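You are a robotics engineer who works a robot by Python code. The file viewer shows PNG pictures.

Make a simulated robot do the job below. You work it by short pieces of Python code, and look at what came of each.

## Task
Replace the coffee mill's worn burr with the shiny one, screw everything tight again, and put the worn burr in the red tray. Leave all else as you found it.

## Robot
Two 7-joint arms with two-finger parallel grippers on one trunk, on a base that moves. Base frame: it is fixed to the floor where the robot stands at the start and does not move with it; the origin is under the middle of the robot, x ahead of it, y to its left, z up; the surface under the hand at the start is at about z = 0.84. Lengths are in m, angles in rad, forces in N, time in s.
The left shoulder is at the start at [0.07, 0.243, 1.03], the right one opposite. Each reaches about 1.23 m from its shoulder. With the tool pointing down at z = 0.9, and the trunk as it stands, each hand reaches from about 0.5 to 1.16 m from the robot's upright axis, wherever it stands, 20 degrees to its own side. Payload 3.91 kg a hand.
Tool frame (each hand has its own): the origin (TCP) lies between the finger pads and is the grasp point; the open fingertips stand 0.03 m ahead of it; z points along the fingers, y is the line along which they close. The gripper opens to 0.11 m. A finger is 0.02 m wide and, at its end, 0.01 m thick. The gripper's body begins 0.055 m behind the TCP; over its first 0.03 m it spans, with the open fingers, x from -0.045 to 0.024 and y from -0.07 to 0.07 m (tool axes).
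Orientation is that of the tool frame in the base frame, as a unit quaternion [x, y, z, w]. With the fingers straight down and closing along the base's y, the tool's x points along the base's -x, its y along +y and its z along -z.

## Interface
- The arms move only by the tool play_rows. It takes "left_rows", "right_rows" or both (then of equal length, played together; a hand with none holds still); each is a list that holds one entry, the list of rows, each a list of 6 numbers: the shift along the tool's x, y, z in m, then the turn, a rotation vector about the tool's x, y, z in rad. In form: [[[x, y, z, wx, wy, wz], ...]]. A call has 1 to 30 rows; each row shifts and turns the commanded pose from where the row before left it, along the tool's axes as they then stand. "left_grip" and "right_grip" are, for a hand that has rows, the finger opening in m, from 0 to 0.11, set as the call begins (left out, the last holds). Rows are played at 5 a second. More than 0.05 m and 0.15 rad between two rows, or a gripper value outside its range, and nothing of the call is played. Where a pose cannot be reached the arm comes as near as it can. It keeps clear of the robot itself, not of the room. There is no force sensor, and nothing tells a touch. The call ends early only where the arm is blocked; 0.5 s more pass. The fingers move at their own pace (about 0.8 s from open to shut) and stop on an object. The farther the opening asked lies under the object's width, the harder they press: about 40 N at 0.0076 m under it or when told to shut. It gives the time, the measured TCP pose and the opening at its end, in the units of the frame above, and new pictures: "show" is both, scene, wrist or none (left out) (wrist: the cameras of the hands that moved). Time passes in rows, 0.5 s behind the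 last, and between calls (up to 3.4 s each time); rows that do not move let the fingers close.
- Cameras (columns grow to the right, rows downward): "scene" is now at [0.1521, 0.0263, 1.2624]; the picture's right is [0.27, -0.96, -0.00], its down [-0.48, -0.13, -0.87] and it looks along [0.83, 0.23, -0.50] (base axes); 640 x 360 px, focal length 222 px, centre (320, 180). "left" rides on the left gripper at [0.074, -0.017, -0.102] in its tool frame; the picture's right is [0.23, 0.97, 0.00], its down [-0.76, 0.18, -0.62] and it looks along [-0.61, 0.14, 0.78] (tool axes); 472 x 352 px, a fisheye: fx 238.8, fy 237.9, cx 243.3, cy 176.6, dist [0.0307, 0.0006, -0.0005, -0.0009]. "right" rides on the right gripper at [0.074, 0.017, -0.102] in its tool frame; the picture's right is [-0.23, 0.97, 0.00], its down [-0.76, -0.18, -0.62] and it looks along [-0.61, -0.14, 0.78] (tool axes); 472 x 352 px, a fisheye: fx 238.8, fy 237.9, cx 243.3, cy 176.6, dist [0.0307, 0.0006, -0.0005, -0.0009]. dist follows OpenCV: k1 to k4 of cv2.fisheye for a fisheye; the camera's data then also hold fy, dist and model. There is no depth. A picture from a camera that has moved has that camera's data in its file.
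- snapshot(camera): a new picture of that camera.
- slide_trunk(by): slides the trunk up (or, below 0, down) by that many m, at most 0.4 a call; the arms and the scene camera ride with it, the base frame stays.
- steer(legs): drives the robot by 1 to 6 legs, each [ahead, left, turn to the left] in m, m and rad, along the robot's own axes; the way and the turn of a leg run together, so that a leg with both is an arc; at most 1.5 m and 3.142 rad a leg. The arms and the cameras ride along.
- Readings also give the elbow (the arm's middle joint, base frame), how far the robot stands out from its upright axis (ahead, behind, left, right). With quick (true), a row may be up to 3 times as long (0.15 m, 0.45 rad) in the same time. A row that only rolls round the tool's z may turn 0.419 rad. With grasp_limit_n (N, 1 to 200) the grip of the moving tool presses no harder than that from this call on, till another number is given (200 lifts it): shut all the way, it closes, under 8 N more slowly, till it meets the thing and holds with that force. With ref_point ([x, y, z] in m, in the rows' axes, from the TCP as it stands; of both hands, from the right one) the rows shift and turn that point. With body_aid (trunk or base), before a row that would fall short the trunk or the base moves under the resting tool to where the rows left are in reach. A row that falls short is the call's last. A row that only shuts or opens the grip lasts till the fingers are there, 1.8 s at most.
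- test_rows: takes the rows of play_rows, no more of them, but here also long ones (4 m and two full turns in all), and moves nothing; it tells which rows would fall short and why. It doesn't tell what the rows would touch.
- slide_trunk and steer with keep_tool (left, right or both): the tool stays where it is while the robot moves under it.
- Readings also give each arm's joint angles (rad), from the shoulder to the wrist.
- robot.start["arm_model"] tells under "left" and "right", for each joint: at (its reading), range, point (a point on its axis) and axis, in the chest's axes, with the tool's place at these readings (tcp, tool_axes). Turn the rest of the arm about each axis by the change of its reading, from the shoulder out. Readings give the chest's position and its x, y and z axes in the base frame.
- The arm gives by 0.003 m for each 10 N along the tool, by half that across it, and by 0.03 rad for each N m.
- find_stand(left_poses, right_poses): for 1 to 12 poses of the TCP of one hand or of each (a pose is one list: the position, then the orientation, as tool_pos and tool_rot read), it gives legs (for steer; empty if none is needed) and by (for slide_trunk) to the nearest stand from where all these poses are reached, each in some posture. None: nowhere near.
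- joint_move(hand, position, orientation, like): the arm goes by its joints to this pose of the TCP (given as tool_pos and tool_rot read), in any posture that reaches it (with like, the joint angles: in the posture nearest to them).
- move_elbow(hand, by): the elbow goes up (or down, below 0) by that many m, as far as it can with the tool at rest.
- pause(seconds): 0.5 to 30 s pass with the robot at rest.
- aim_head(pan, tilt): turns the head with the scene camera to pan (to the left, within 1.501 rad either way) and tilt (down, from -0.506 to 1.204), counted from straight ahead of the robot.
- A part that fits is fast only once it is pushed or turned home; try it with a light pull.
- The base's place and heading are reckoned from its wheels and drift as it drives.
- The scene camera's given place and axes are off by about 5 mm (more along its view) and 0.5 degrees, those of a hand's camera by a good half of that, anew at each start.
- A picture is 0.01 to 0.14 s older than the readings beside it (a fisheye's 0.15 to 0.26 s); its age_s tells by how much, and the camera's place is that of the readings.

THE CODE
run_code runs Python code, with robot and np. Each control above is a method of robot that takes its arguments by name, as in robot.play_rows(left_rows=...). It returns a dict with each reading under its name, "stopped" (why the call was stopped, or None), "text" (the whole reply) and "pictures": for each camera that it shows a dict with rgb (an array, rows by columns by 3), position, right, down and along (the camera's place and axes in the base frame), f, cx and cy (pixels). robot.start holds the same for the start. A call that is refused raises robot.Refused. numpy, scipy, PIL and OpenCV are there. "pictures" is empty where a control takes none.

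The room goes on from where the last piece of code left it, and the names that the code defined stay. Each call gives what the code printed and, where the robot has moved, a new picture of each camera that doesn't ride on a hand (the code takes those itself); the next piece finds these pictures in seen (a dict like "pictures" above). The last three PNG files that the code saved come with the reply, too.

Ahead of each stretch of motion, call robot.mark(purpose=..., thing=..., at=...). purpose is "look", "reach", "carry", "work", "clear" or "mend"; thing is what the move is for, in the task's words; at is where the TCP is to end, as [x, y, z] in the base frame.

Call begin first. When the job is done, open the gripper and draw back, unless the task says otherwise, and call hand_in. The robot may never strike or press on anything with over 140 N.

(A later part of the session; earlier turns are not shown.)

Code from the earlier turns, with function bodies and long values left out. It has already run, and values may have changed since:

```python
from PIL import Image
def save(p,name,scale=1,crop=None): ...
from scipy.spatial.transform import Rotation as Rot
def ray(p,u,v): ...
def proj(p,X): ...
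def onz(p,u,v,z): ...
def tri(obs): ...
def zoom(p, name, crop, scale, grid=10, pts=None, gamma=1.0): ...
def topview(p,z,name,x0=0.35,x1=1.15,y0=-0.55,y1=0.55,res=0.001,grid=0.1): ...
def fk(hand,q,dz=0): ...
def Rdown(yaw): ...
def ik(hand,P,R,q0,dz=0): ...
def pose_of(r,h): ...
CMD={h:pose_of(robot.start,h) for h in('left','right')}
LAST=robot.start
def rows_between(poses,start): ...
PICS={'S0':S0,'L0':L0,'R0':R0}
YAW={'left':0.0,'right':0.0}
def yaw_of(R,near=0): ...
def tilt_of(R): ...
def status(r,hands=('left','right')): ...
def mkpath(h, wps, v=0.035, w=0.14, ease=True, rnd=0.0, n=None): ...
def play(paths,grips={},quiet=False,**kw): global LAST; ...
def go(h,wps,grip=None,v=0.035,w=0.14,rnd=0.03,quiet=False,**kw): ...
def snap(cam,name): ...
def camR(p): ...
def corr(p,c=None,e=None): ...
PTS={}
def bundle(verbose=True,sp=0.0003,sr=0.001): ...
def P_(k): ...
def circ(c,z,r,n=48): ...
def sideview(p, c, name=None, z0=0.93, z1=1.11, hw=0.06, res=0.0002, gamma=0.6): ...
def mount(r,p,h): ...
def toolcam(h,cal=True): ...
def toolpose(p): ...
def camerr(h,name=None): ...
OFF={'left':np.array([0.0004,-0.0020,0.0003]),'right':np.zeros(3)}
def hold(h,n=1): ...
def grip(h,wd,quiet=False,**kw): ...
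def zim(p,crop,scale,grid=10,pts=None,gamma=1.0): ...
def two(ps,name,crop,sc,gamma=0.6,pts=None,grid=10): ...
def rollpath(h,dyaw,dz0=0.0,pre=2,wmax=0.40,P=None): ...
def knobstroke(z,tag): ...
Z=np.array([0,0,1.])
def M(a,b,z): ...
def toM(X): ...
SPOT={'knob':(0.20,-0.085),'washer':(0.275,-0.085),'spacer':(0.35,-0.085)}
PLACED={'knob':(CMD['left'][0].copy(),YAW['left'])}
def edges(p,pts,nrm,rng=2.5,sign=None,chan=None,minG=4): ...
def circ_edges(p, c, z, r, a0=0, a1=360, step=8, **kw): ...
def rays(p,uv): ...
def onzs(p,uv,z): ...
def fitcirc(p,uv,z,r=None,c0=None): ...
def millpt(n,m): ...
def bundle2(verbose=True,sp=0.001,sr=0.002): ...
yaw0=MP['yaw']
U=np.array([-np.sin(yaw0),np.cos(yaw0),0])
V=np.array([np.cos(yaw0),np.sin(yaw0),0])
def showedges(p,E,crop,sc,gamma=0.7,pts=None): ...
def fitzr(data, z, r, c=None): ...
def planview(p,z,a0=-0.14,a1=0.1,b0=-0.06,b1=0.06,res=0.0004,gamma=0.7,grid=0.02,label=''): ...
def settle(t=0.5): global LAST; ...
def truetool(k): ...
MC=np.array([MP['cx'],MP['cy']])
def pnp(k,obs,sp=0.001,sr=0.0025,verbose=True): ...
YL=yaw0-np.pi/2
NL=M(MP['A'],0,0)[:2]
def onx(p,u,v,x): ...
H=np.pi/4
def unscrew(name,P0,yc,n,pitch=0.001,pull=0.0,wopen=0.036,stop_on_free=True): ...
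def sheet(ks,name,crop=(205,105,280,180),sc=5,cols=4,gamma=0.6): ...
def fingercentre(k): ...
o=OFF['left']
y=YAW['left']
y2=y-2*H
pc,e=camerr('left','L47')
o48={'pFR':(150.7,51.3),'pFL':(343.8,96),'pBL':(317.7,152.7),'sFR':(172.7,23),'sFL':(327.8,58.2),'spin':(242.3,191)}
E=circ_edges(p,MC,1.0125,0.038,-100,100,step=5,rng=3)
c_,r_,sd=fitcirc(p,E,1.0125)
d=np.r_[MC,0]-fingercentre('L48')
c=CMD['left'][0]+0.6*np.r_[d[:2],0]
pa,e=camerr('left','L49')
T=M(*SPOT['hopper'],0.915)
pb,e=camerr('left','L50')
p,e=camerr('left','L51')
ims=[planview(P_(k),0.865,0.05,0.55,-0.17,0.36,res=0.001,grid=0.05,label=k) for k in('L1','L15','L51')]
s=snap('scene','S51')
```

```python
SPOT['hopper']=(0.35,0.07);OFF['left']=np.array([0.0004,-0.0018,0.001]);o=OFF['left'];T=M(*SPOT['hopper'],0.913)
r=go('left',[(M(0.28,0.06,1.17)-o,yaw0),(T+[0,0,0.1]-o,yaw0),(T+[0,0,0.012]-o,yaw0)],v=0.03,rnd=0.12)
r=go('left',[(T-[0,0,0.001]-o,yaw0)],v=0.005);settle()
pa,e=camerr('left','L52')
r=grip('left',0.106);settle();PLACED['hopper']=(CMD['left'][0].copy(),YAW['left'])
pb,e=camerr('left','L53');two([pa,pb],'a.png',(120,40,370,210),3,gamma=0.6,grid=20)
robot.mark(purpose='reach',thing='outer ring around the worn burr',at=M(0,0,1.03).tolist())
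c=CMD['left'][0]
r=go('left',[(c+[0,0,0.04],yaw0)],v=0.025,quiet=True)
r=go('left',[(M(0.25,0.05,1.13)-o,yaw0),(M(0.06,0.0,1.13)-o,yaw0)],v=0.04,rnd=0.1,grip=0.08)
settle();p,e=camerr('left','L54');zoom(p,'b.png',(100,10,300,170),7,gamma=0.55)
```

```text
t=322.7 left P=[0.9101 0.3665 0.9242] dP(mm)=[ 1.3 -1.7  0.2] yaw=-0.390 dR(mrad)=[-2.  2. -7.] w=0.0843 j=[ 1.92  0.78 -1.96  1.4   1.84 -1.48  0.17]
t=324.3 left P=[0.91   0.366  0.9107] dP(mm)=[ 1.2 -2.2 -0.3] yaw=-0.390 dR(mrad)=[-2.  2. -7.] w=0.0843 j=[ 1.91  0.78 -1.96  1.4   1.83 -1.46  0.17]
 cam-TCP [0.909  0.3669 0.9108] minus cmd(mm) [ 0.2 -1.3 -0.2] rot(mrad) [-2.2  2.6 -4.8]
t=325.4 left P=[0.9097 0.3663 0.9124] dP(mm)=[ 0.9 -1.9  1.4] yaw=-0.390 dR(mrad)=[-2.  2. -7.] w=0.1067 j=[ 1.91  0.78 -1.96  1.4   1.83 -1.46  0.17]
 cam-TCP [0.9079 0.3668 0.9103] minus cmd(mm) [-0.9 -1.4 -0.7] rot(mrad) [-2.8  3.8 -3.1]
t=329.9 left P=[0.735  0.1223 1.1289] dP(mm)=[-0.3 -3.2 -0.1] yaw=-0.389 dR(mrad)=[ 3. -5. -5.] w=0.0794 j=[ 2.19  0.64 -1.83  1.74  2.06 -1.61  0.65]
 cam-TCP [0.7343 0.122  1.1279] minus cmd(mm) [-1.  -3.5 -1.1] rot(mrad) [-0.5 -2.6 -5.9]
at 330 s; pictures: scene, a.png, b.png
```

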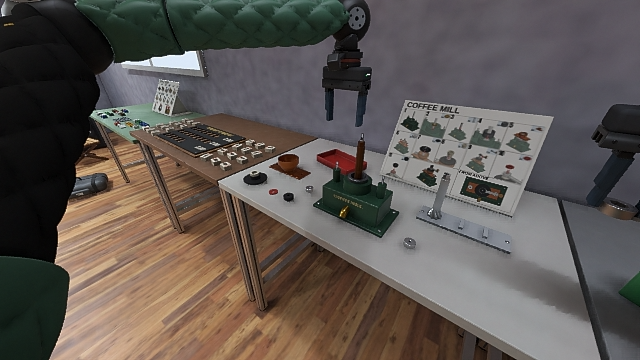

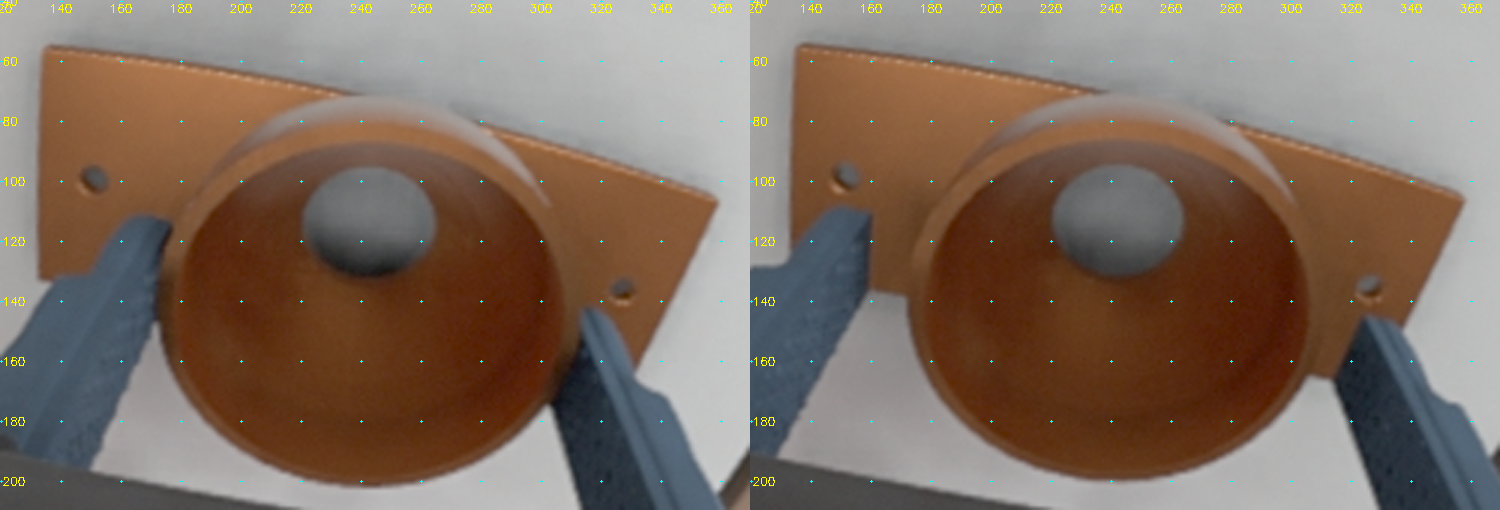

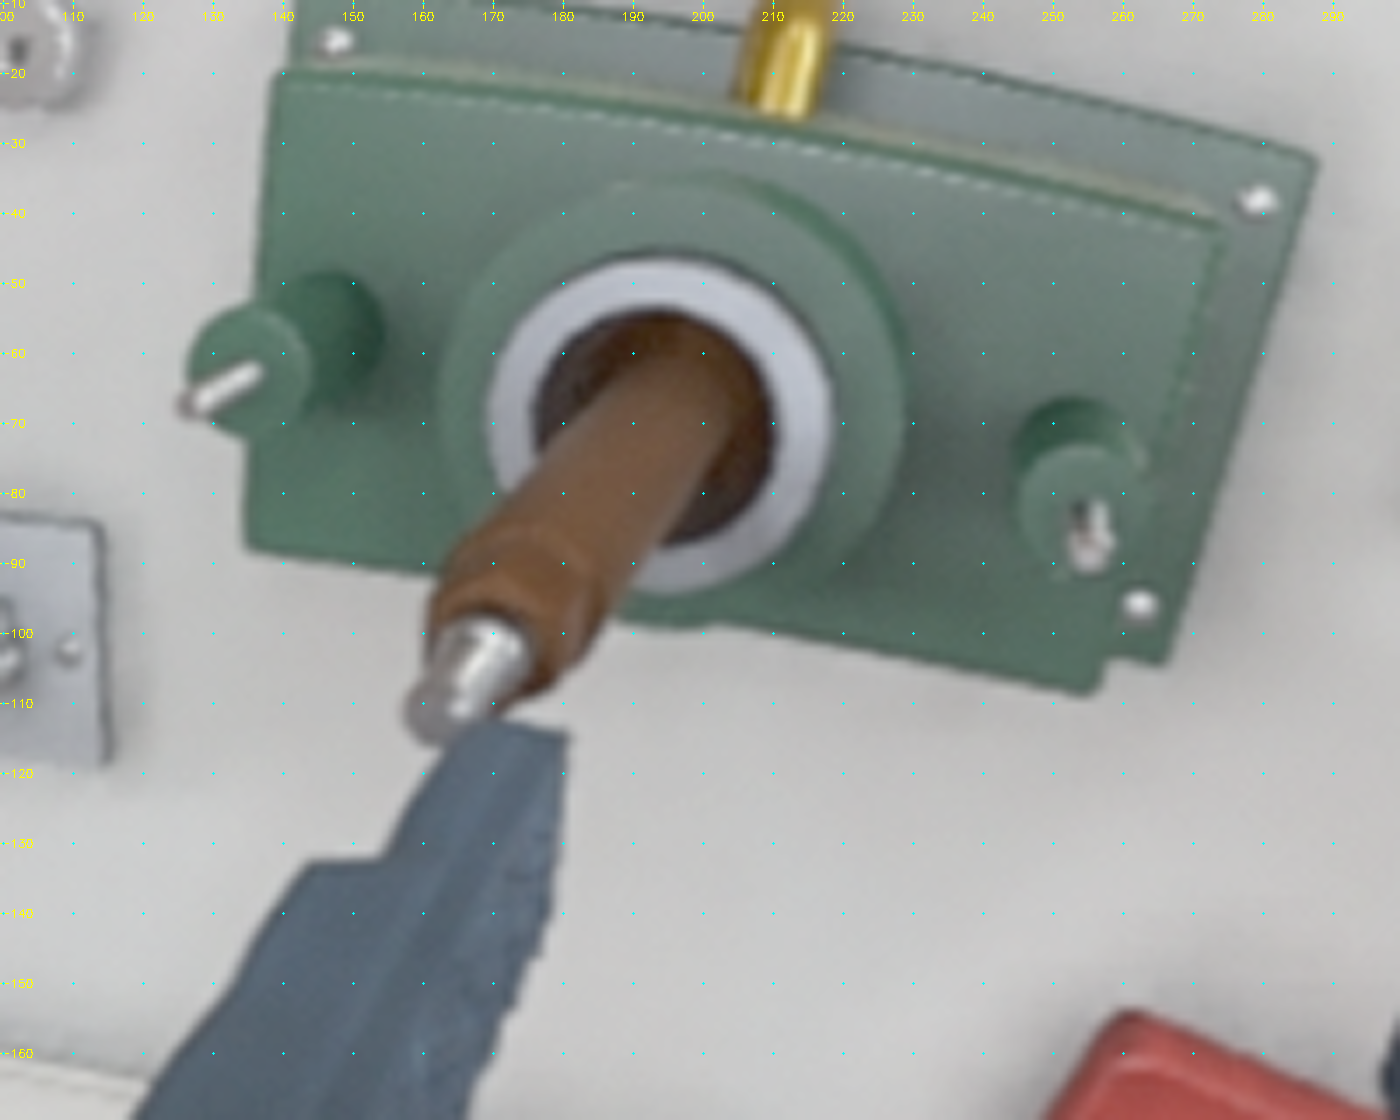

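```python
zoom(PICS['L54'],'a.png',(160,38,228,102),16,gamma=0.4,grid=5)
o54={'sFR':(147.5,15.5),'sFL':(279.5,38.2),'sBL':(262.3,96),'spin':(161.3,111.7)}
pnp('L54',o54);p=P_('L54')
for z in(0.952,0.955,0.958):
    E=circ_edges(p,MC,0.955,0.029,-130,150,step=5,rng=2.5,sign=-1);c_,r_,sd=fitcirc(p,E,z)
    E2=circ_edges(p,MC,0.955,0.0205,-130,130,step=5,rng=2.5,sign=1);c2,r2,sd2=fitcirc(p,E2,z)
    print(z,'outer',toM(np.r_[c_,0])[:2],round(r_,4),'inner',toM(np.r_[c2,0])[:2],round(r2,4))
NB=PTS['nb'][:2]
Image.fromarray(np.hstack([sideview(P_(k),NB,None,0.82,1.0,0.035,0.0002) for k in('S0','S36','R29','L51')])).save('b.png')
Image.fromarray(np.hstack([planview(P_(k),0.846,-0.235,-0.165,0.075,0.145,res=0.00015,grid=0.01,label=k,gamma=1.3) for k in('R0','L2','R29')])).save('c.png')
print(toM(PTS['nb']))
```

```text
L54 res [0.2 0.5 0.4 0.4] err [ 1.  -0.5  0.7 -2.6 -0.   0.4]
  tool [0.7348 0.123  1.1273] mill [  59.    -0.6 1127.3] minus cmd [-0.5 -2.5 -1.7] zaxis(a,b) [1.3 5.1] yaw -0.3902
0.952 outer [-0.0003  0.0015] 0.029 inner [-0.0008  0.0016] 0.0212
0.955 outer [0.0001 0.0006] 0.0287 inner [-0.0004  0.0008] 0.0209
0.958 outer [ 0.0006 -0.0002] 0.0284 inner [0.0001 0.    ] 0.0207
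[-0.2012  0.1106  0.9813]
at 330 s; pictures: a.png, b.png, c.png
```

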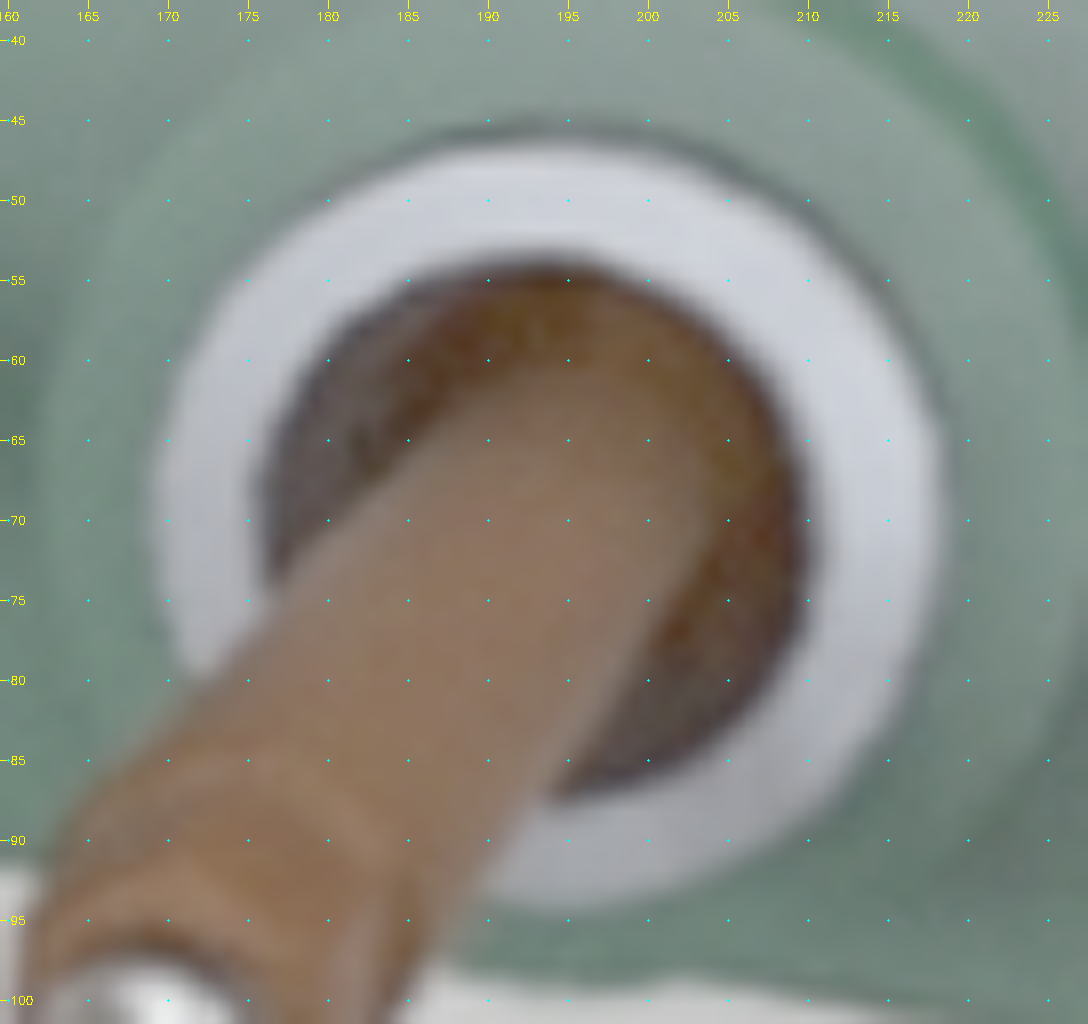

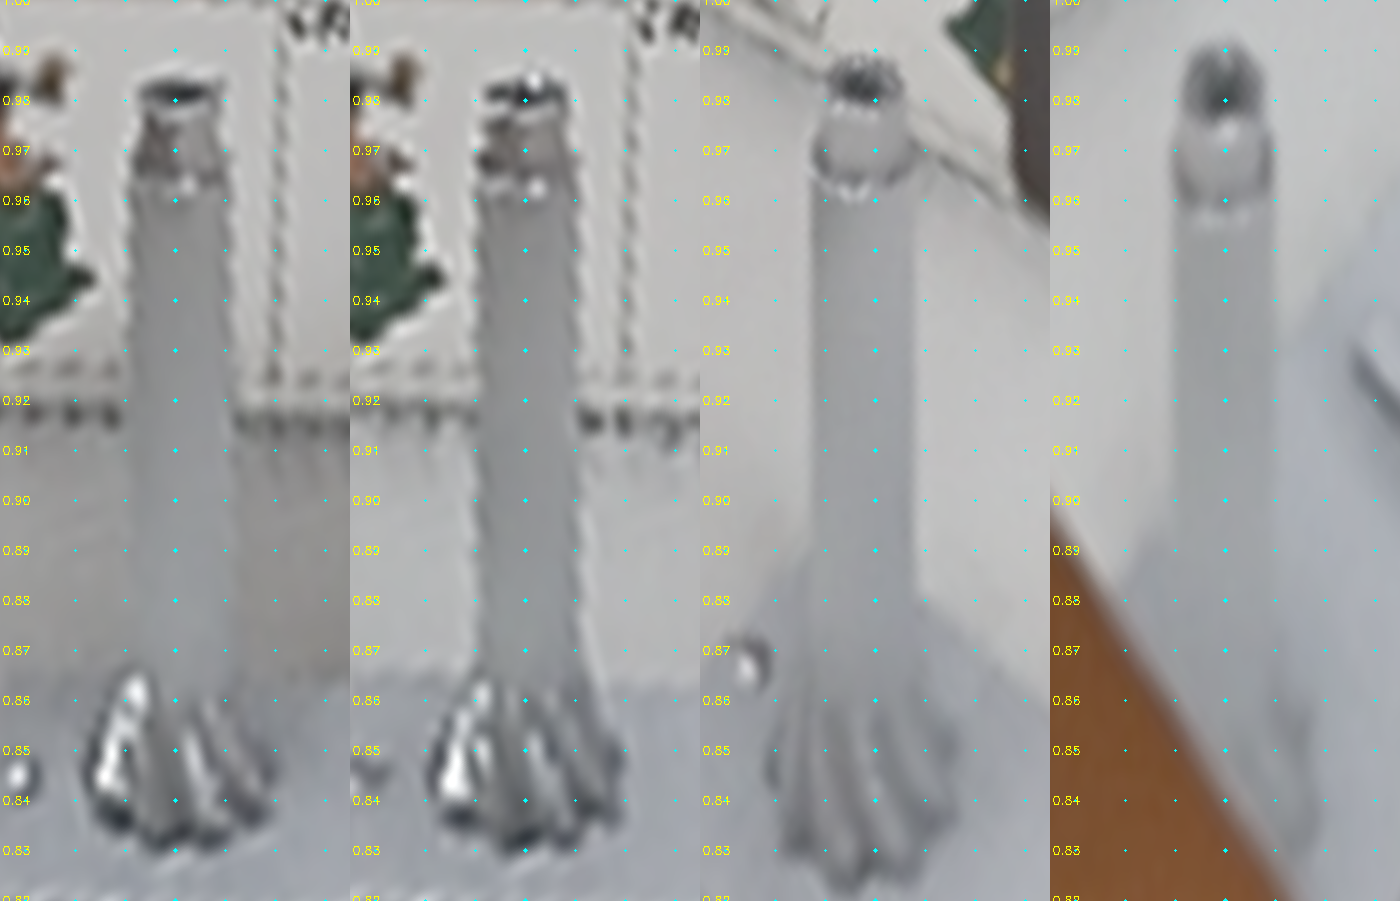

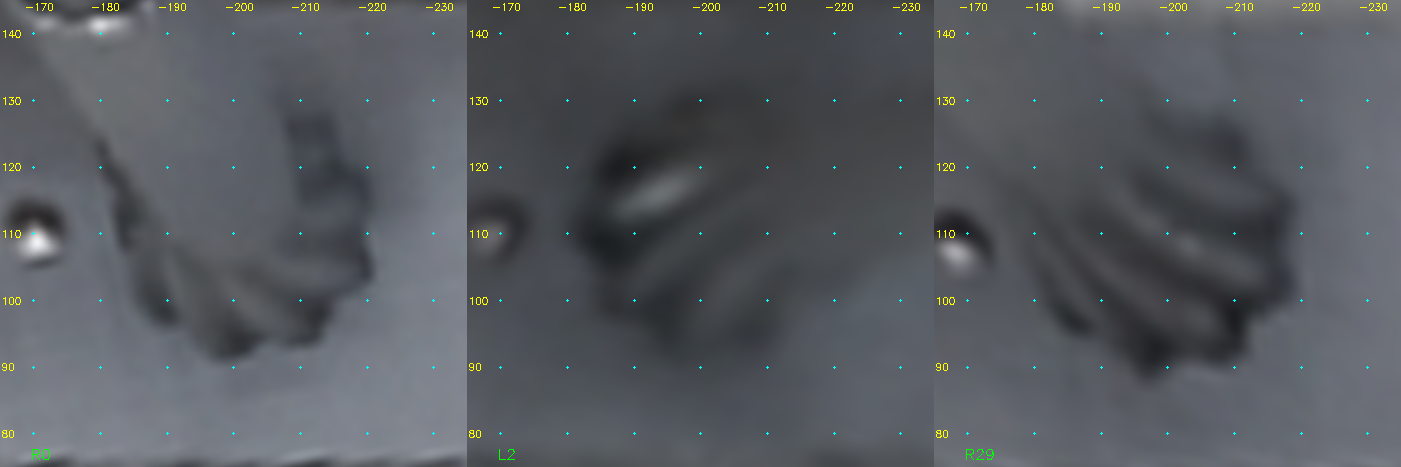

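```python
print('poster BL',toM(tri([(P_('S51'),380,173.5),(corr(PICS['L1']),343,172)])[0]), toM(onz(P_('S51'),380,173.5,0.84)))
print('poster TL',toM(tri([(P_('S0'),405.7,99.5),(P_('L0'),46,256)])[0]))
al=np.radians(60);ta=np.radians(13.8);Tt=np.cos(ta)*U+np.sin(ta)*V;Tn=-np.sin(ta)*U+np.cos(ta)*V
def Rof(yaw,ex): return Rot.from_rotvec(ex).as_matrix()@Rdown(yaw)
G=M(0,0,0.998);ex1=-V*al;R1=Rof(YL,ex1);P1=G-0.02*R1[:,2];print(toM(P1),R1[:,2]@U)
yT=YL-ta;ex2=Tn*np.radians(31.5);R2=Rof(yT,ex2);print('closing axis.Tn',R2[:,1]@Tn,'z.Tt',R2[:,2]@Tt)
bdir=R2@R1.T@(-Z);print('cone direction',bdir@Tt,bdir@Tn,bdir[2])
GT=M(0.213,0.245,0.863)-0.010*Tt;P2=GT-0.02*R2[:,2];print(P2)
tp_=[(M(0.12,0,1.10),Rof(-1.2,ex1*0.5)),(P1-0.06*R1[:,2],R1),(P1,R1),(P1+[0,0,0.18],R1),(M(0.17,0.15,1.12),Rof(yT,ex1*0.2)),(P2+[0,0,0.08],R2),(P2,R2)]
t=robot.test_rows(left_rows=[rows_between(tp_,CMD['left'])]);print(t['text'])
q=np.array(LAST['left_joint angles'])
for P,R in tp_:
    q,e=ik('left',P,R,q);pts=fk('left',q)[2];print(np.round(q,2),round(e,4),'elbow',np.round(pts[3],2),'wrist',np.round(toM(pts[5]),3))
```

```text
poster BL [0.0578 0.3349 0.8033] [0.0335 0.2609 0.84  ]
poster TL [0.0331 0.3988 1.0991]
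[0.0173 0.     1.008 ] -0.8660254037844386
closing axis.Tn 1.0000000000000002 z.Tt 0.522498564715949
cone direction 0.9996573249755575 6.721990327523383e-17 0.02617694830787307
[1.0082 0.1572 0.8801]
every row is in reach
[ 1.89  0.82 -1.58  1.65  2.27 -1.52 -0.31] 0.0 elbow [0.45 0.61 1.16] wrist [0.215 0.    1.265]
[ 1.52  0.85 -1.3   1.71  2.5  -1.3  -1.12] 0.0 elbow [0.45 0.63 1.02] wrist [0.234 0.    1.133]
[ 1.49  0.82 -1.33  1.77  2.46 -1.21 -1.1 ] 0.0 elbow [0.46 0.61 1.01] wrist [0.182 0.    1.103]
[ 1.69  0.76 -1.26  1.66  2.56 -1.33 -0.94] 0.0 elbow [0.48 0.59 1.09] wrist [0.182 0.    1.283]
[ 1.9   0.53 -1.6   1.18  1.99 -1.74 -1.48] 0.0 elbow [0.53 0.48 1.18] wrist [0.21  0.15  1.306]
[ 1.87  0.35 -1.93  1.2   1.39 -1.54 -1.38] 0.0 elbow [0.57 0.4  1.17] wrist [0.097 0.216 1.122]
[ 1.8   0.36 -1.96  1.22  1.34 -1.48 -1.33] 0.0 elbow [0.58 0.4  1.13] wrist [0.097 0.216 1.042]
at 330 s; pictures: scene
```

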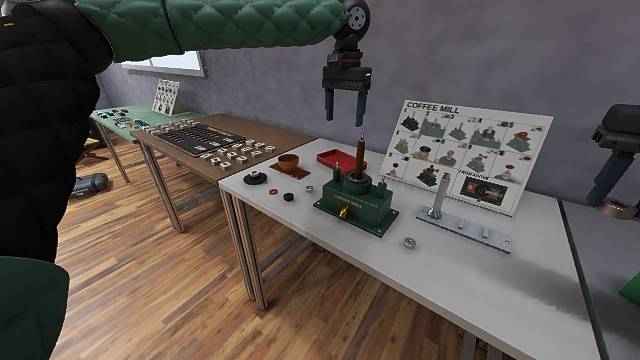

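```python
robot.mark(purpose='reach',thing='worn burr (by its shaft)',at=P1.tolist())
o=np.array([0.0,-0.002,0.0])
r=go('left',[(M(0.115,0,1.10)-o,-1.3,ex1*0.55),(P1-0.05*R1[:,2]-o,YL,ex1)],v=0.03,w=0.12,rnd=0.04,grip=0.05)
settle();p,e=camerr('left','L55');save(p,'a.png',2.5)
s=snap('scene','S55');zoom(s,'b.png',(280,100,400,215),8,gamma=0.7)
```

```text
t=334.4 left P=[0.7364 0.1247 1.0342] dP(mm)=[ 0.5 -1.6  1.2] yaw=-1.953 dR(mrad)=[ 3. -3.  4.] w=0.0505 j=[ 1.55  0.86 -1.33  1.74  2.51 -1.27 -1.12]
 cam-TCP [0.7357 0.1235 1.0314] minus cmd(mm) [-0.2 -2.8 -1.6] rot(mrad) [ 3.4 -0.1  2.5]
at 335 s; pictures: scene, a.png, b.png
```

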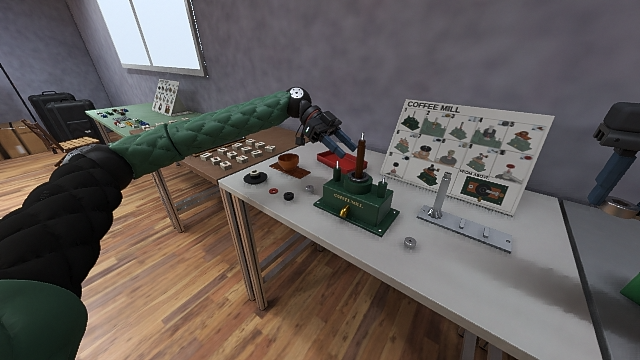

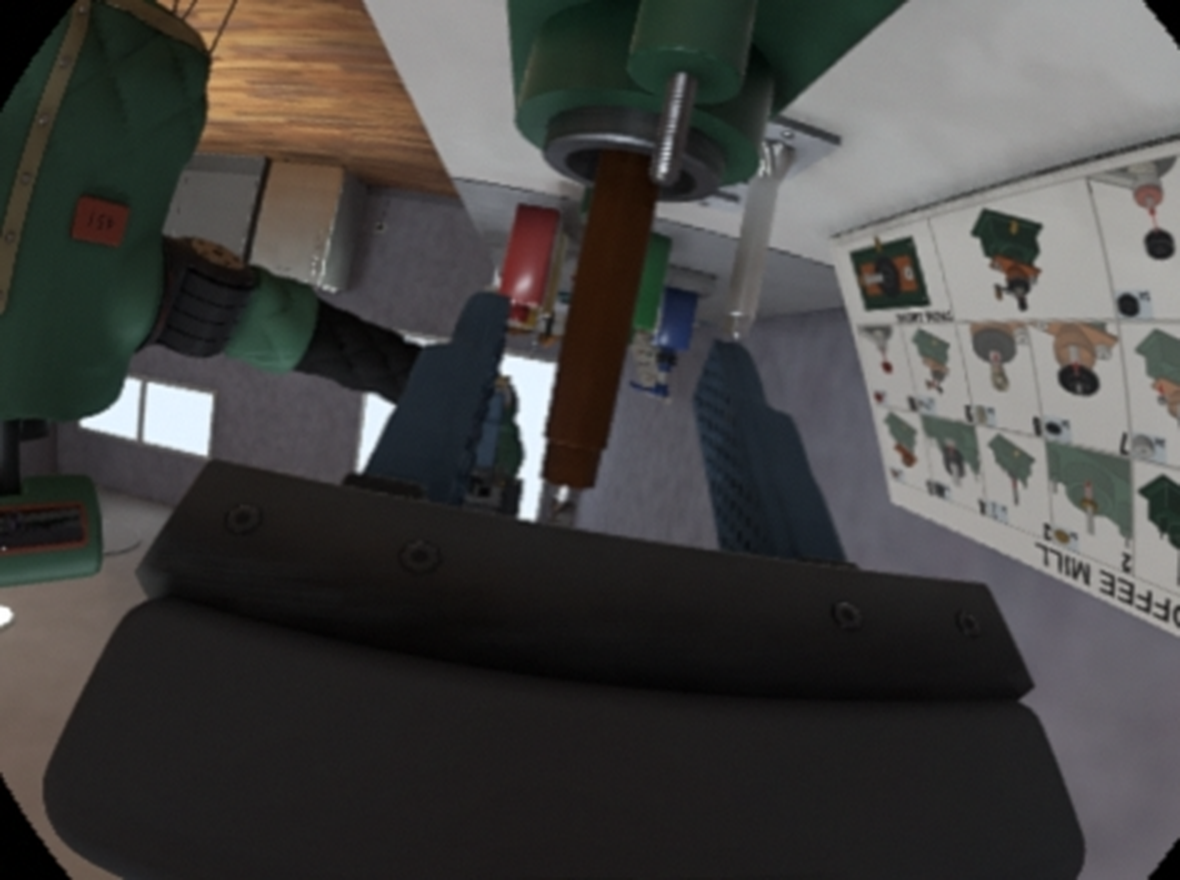

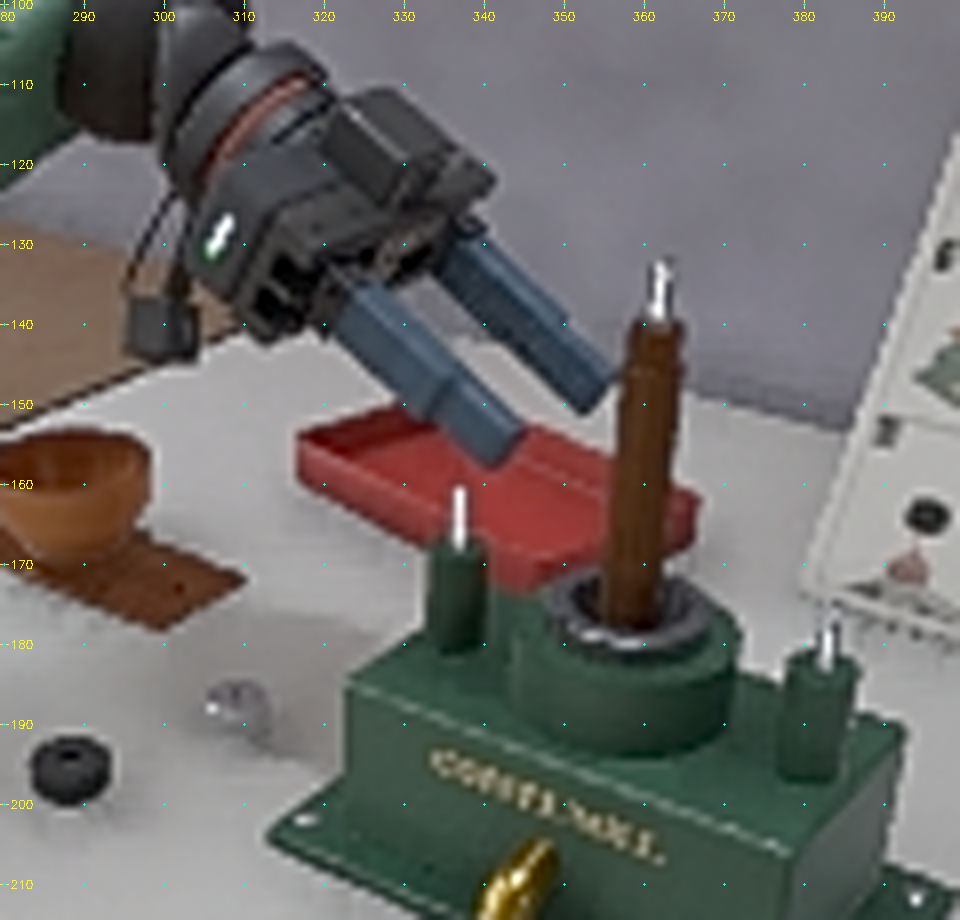

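```python
p=P_('L55')
Image.fromarray(np.hstack([sideview(p,MC,None,0.93,1.08,0.04,0.00016),sideview(p,NL,None,0.93,1.08,0.02,0.00016)])).save('a.png')
r=go('left',[(P1-o,YL,ex1)],v=0.014,grip=0.044)
r=grip('left',0.0);settle();status(LAST,['left'])
pa,e=camerr('left','L56')
robot.mark(purpose='carry',thing='worn burr: draw it off the spindle and lay it in the red tray',at=P2.tolist())
r=go('left',[(P1-o+[0,0,0.03],YL,ex1)],v=0.007);settle()
pb,e=camerr('left','L57');two([pa,pb],'b.png',(170,0,320,215),4.5,gamma=0.6,grid=20)
s=snap('scene','S57');zoom(s,'c.png',(310,105,400,205),9,gamma=0.7)
```

```text
t=336.5 left P=[0.7202 0.0833 1.0075] dP(mm)=[ 0.5 -2.9 -0.5] yaw=-1.956 dR(mrad)=[ 5. -0. -4.] w=0.0437 j=[ 1.53  0.83 -1.35  1.79  2.48 -1.2  -1.1 ]
t=337.2 left P=[0.7204 0.0832 1.0079] dP(mm)=[ 0.7 -3.  -0.1] yaw=-1.963 dR(mrad)=[-2. -2. -4.] w=0.0207 j=[ 1.52  0.83 -1.35  1.79  2.48 -1.19 -1.1 ]
t=337.7 left P=[0.7204 0.0832 1.0079] dP(mm)=[ 0.7 -3.  -0.1] yaw=-1.963 dR(mrad)=[-2. -2. -4.] w=0.0207 j=[ 1.52  0.83 -1.35  1.79  2.48 -1.19 -1.1 ]
 cam-TCP [0.7193 0.0831 1.0079] minus cmd(mm) [-0.4 -3.1 -0.1] rot(mrad) [-2.8  0.1 -7. ]
t=339.2 left P=[0.7194 0.0837 1.036 ] dP(mm)=[-0.3 -2.5 -2. ] yaw=-1.965 dR(mrad)=[ 0. -1. -8.] w=0.0207 j=[ 1.55  0.82 -1.32  1.78  2.48 -1.22 -1.07]
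 cam-TCP [0.7196 0.0834 1.0367] minus cmd(mm) [-0.1 -2.8 -1.3] rot(mrad) [ 1.1 -1.  -8.1]
at 340 s; pictures: scene, a.png, b.png, c.png
```

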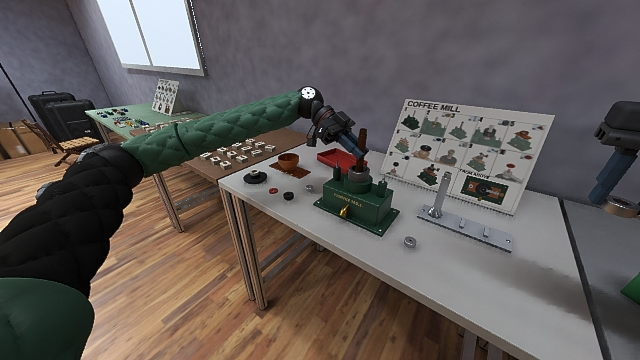

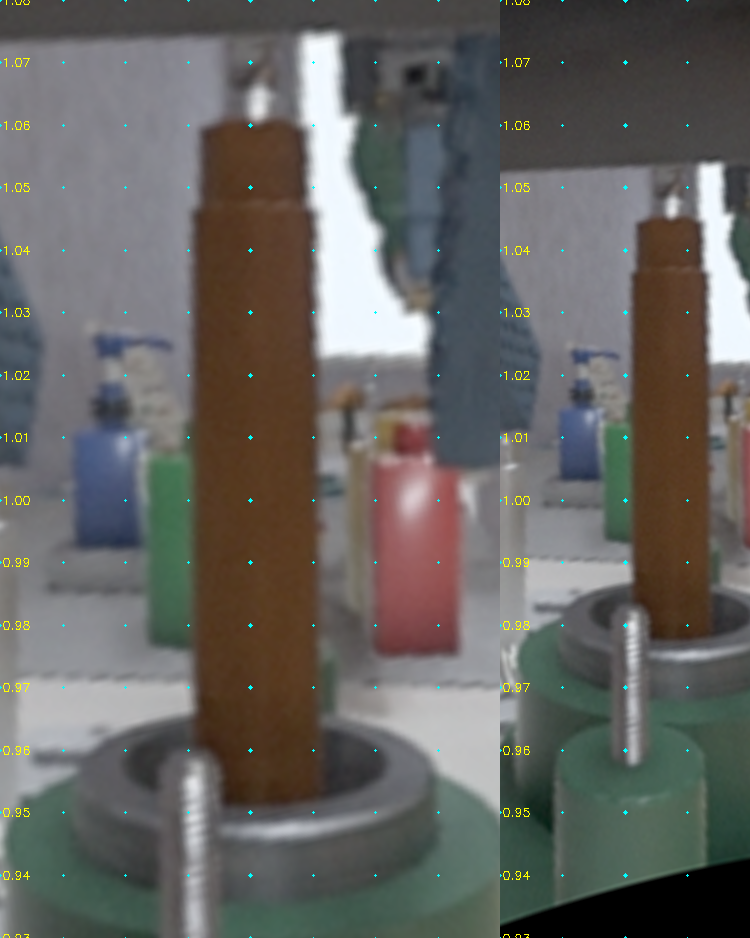

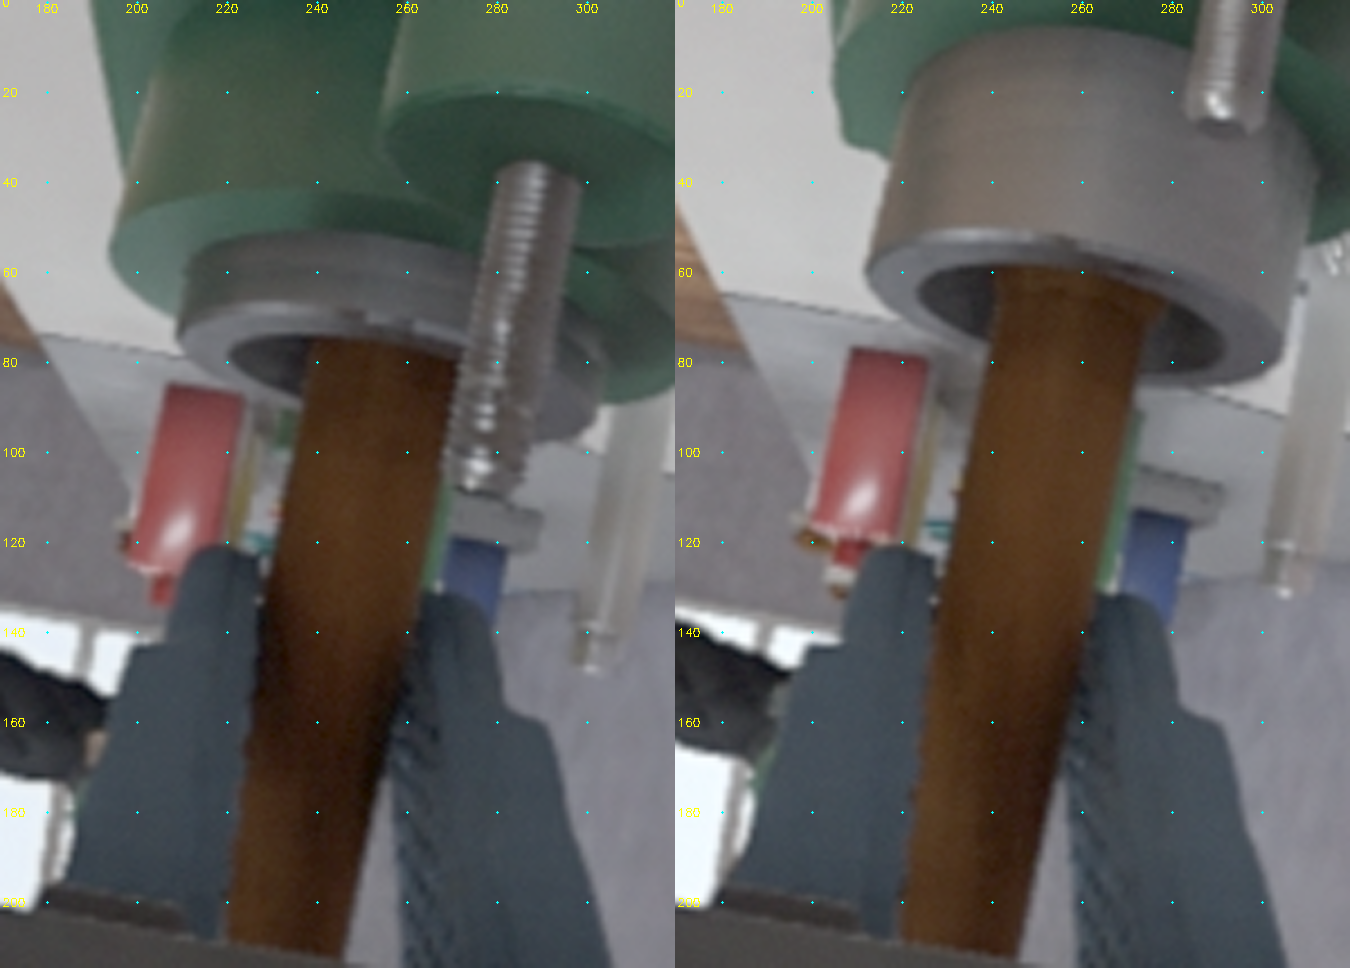

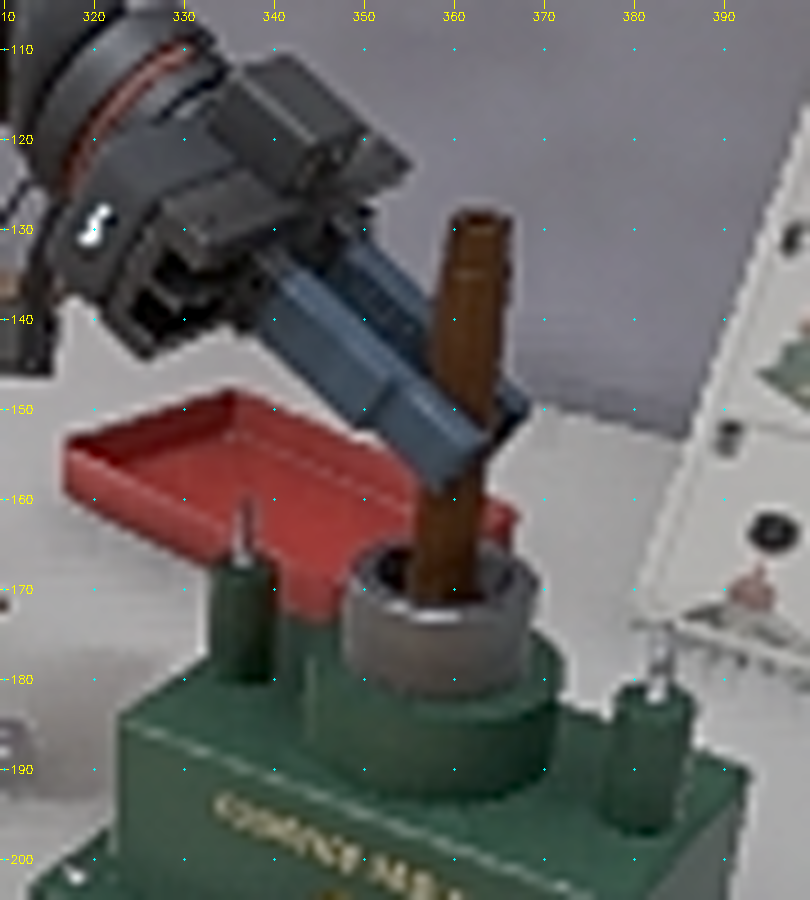

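```python
SPOT['old']=(0.185,0.10)
robot.mark(purpose='carry',thing='worn burr with the outer ring: stand them on the table',at=M(0.185,0.083,0.93).tolist())
r=go('left',[(P1-o+[0,0,0.075],YL,ex1)],v=0.01);settle()
pb,e=camerr('left','L58');zoom(pb,'a.png',(150,0,350,150),6,gamma=0.6)
s=snap('scene','S58');zoom(s,'b.png',(320,100,400,205),9,gamma=0.6)
```

```text
t=341.3 left P=[0.7199 0.0845 1.0815] dP(mm)=[ 0.2 -1.7 -1.5] yaw=-1.952 dR(mrad)=[2. 0. 1.] w=0.0207 j=[ 1.59  0.82 -1.31  1.77  2.51 -1.24 -1.03]
 cam-TCP [0.7201 0.0822 1.0802] minus cmd(mm) [ 0.4 -3.9 -2.8] rot(mrad) [ 4.2  0.3 -1.5]
at 342 s; pictures: scene, a.png, b.png
```

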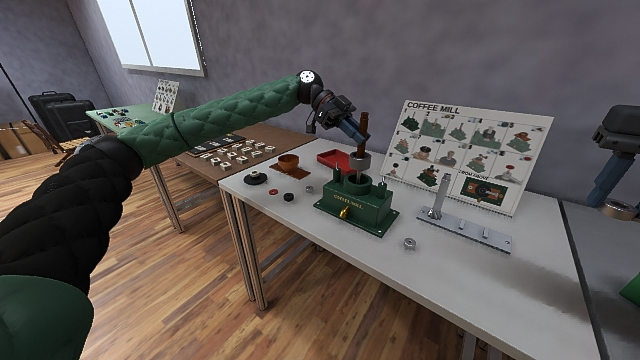

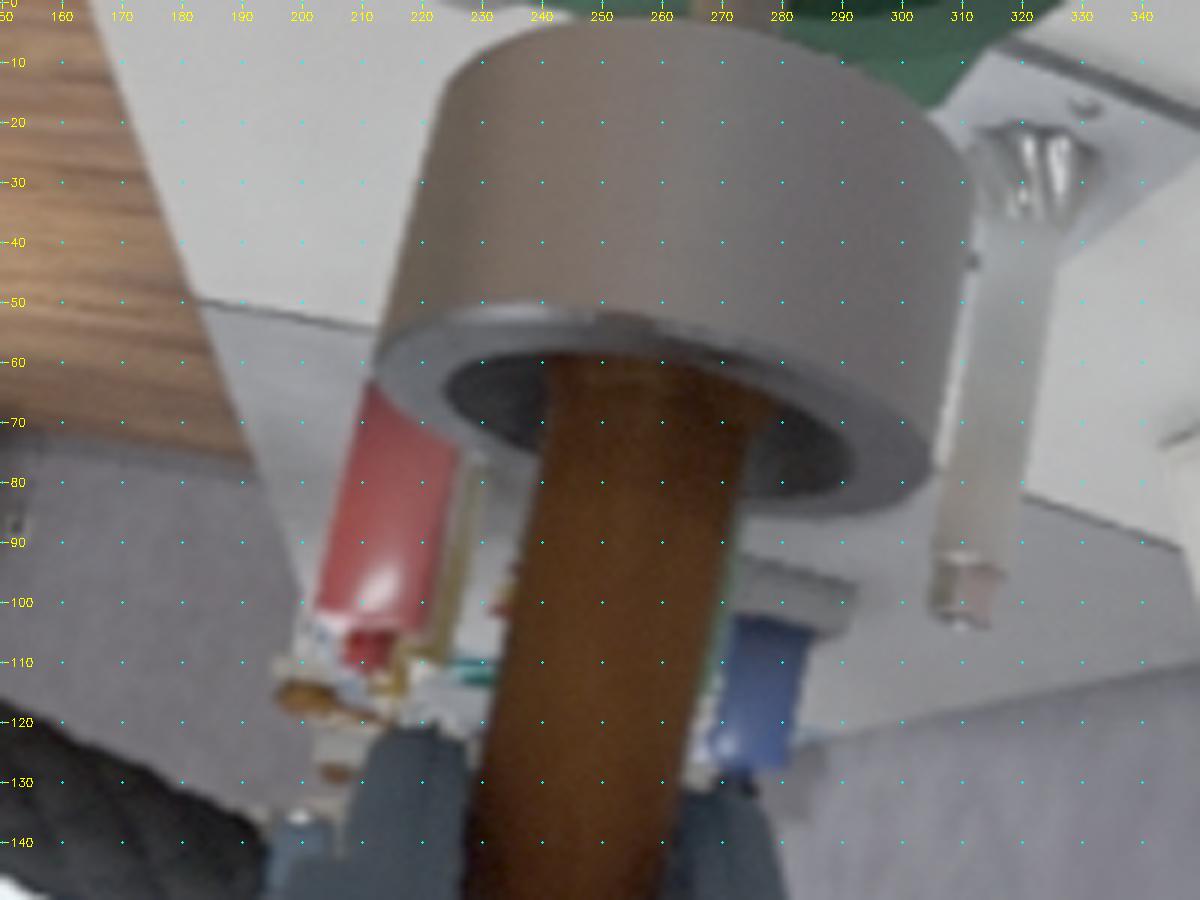

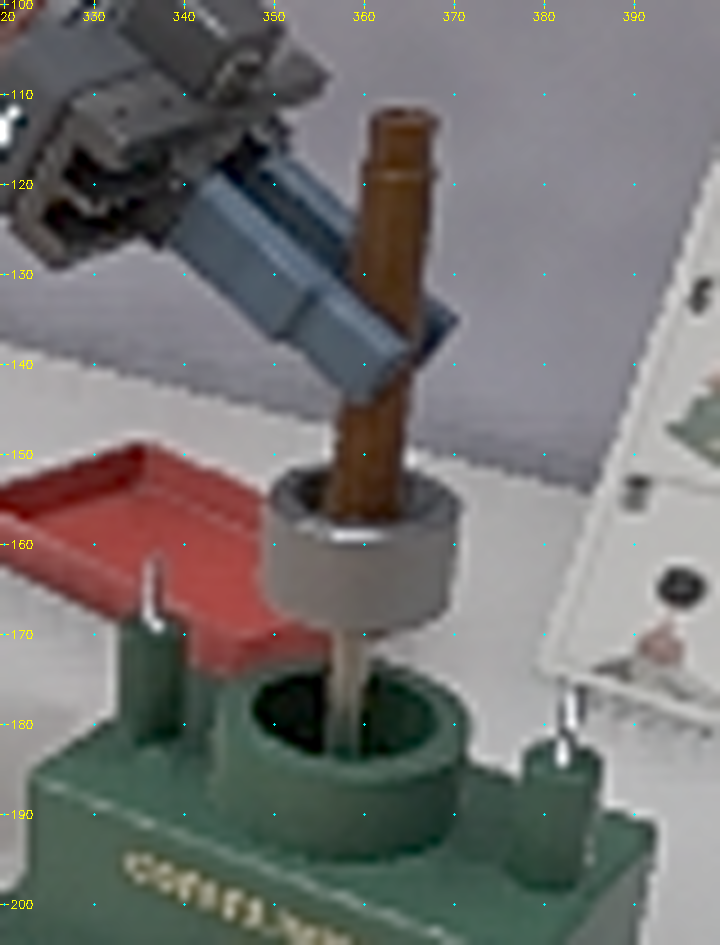

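```python
p=P_('L58');print('tool z',truetool('L58')[0])
def oncyl(p,u,v,c,r):
    o_,d=ray(p,u,v);a=d[:2]@d[:2];f=o_[:2]-c[:2];b=f@d[:2];t=(-b-np.sqrt(b*b-a*(f@f-r*r)))/a;return o_+t*d
print('ring bottom',oncyl(p,265,3.7,MC,0.0287),'top',oncyl(p,256,52.5,MC,0.0287))
r=go('left',[(P1-o+[0,0,0.19],YL,ex1)],v=0.016);settle()
pb,e=camerr('left','L59');two([PICS['L58'],pb],'a.png',(190,0,330,130),5,gamma=0.6)
s=snap('scene','S59');zoom(s,'b.png',(320,55,400,205),7,gamma=0.6)
```

```text
tool z [0.7201 0.0822 1.0802]
ring bottom [0.7174 0.0965 0.9925] top [0.7183 0.0963 1.0223]
t=344.0 left P=[0.7202 0.0839 1.199 ] dP(mm)=[ 0.5 -2.3  1. ] yaw=-1.957 dR(mrad)=[ 4. -2. -2.] w=0.0207 j=[ 1.72  0.77 -1.26  1.68  2.57 -1.33 -0.93]
 cam-TCP [0.7199 0.0832 1.1972] minus cmd(mm) [ 0.2 -3.  -0.8] rot(mrad) [ 4.8  0.4 -0. ]
at 345 s; pictures: scene, a.png, b.png
```

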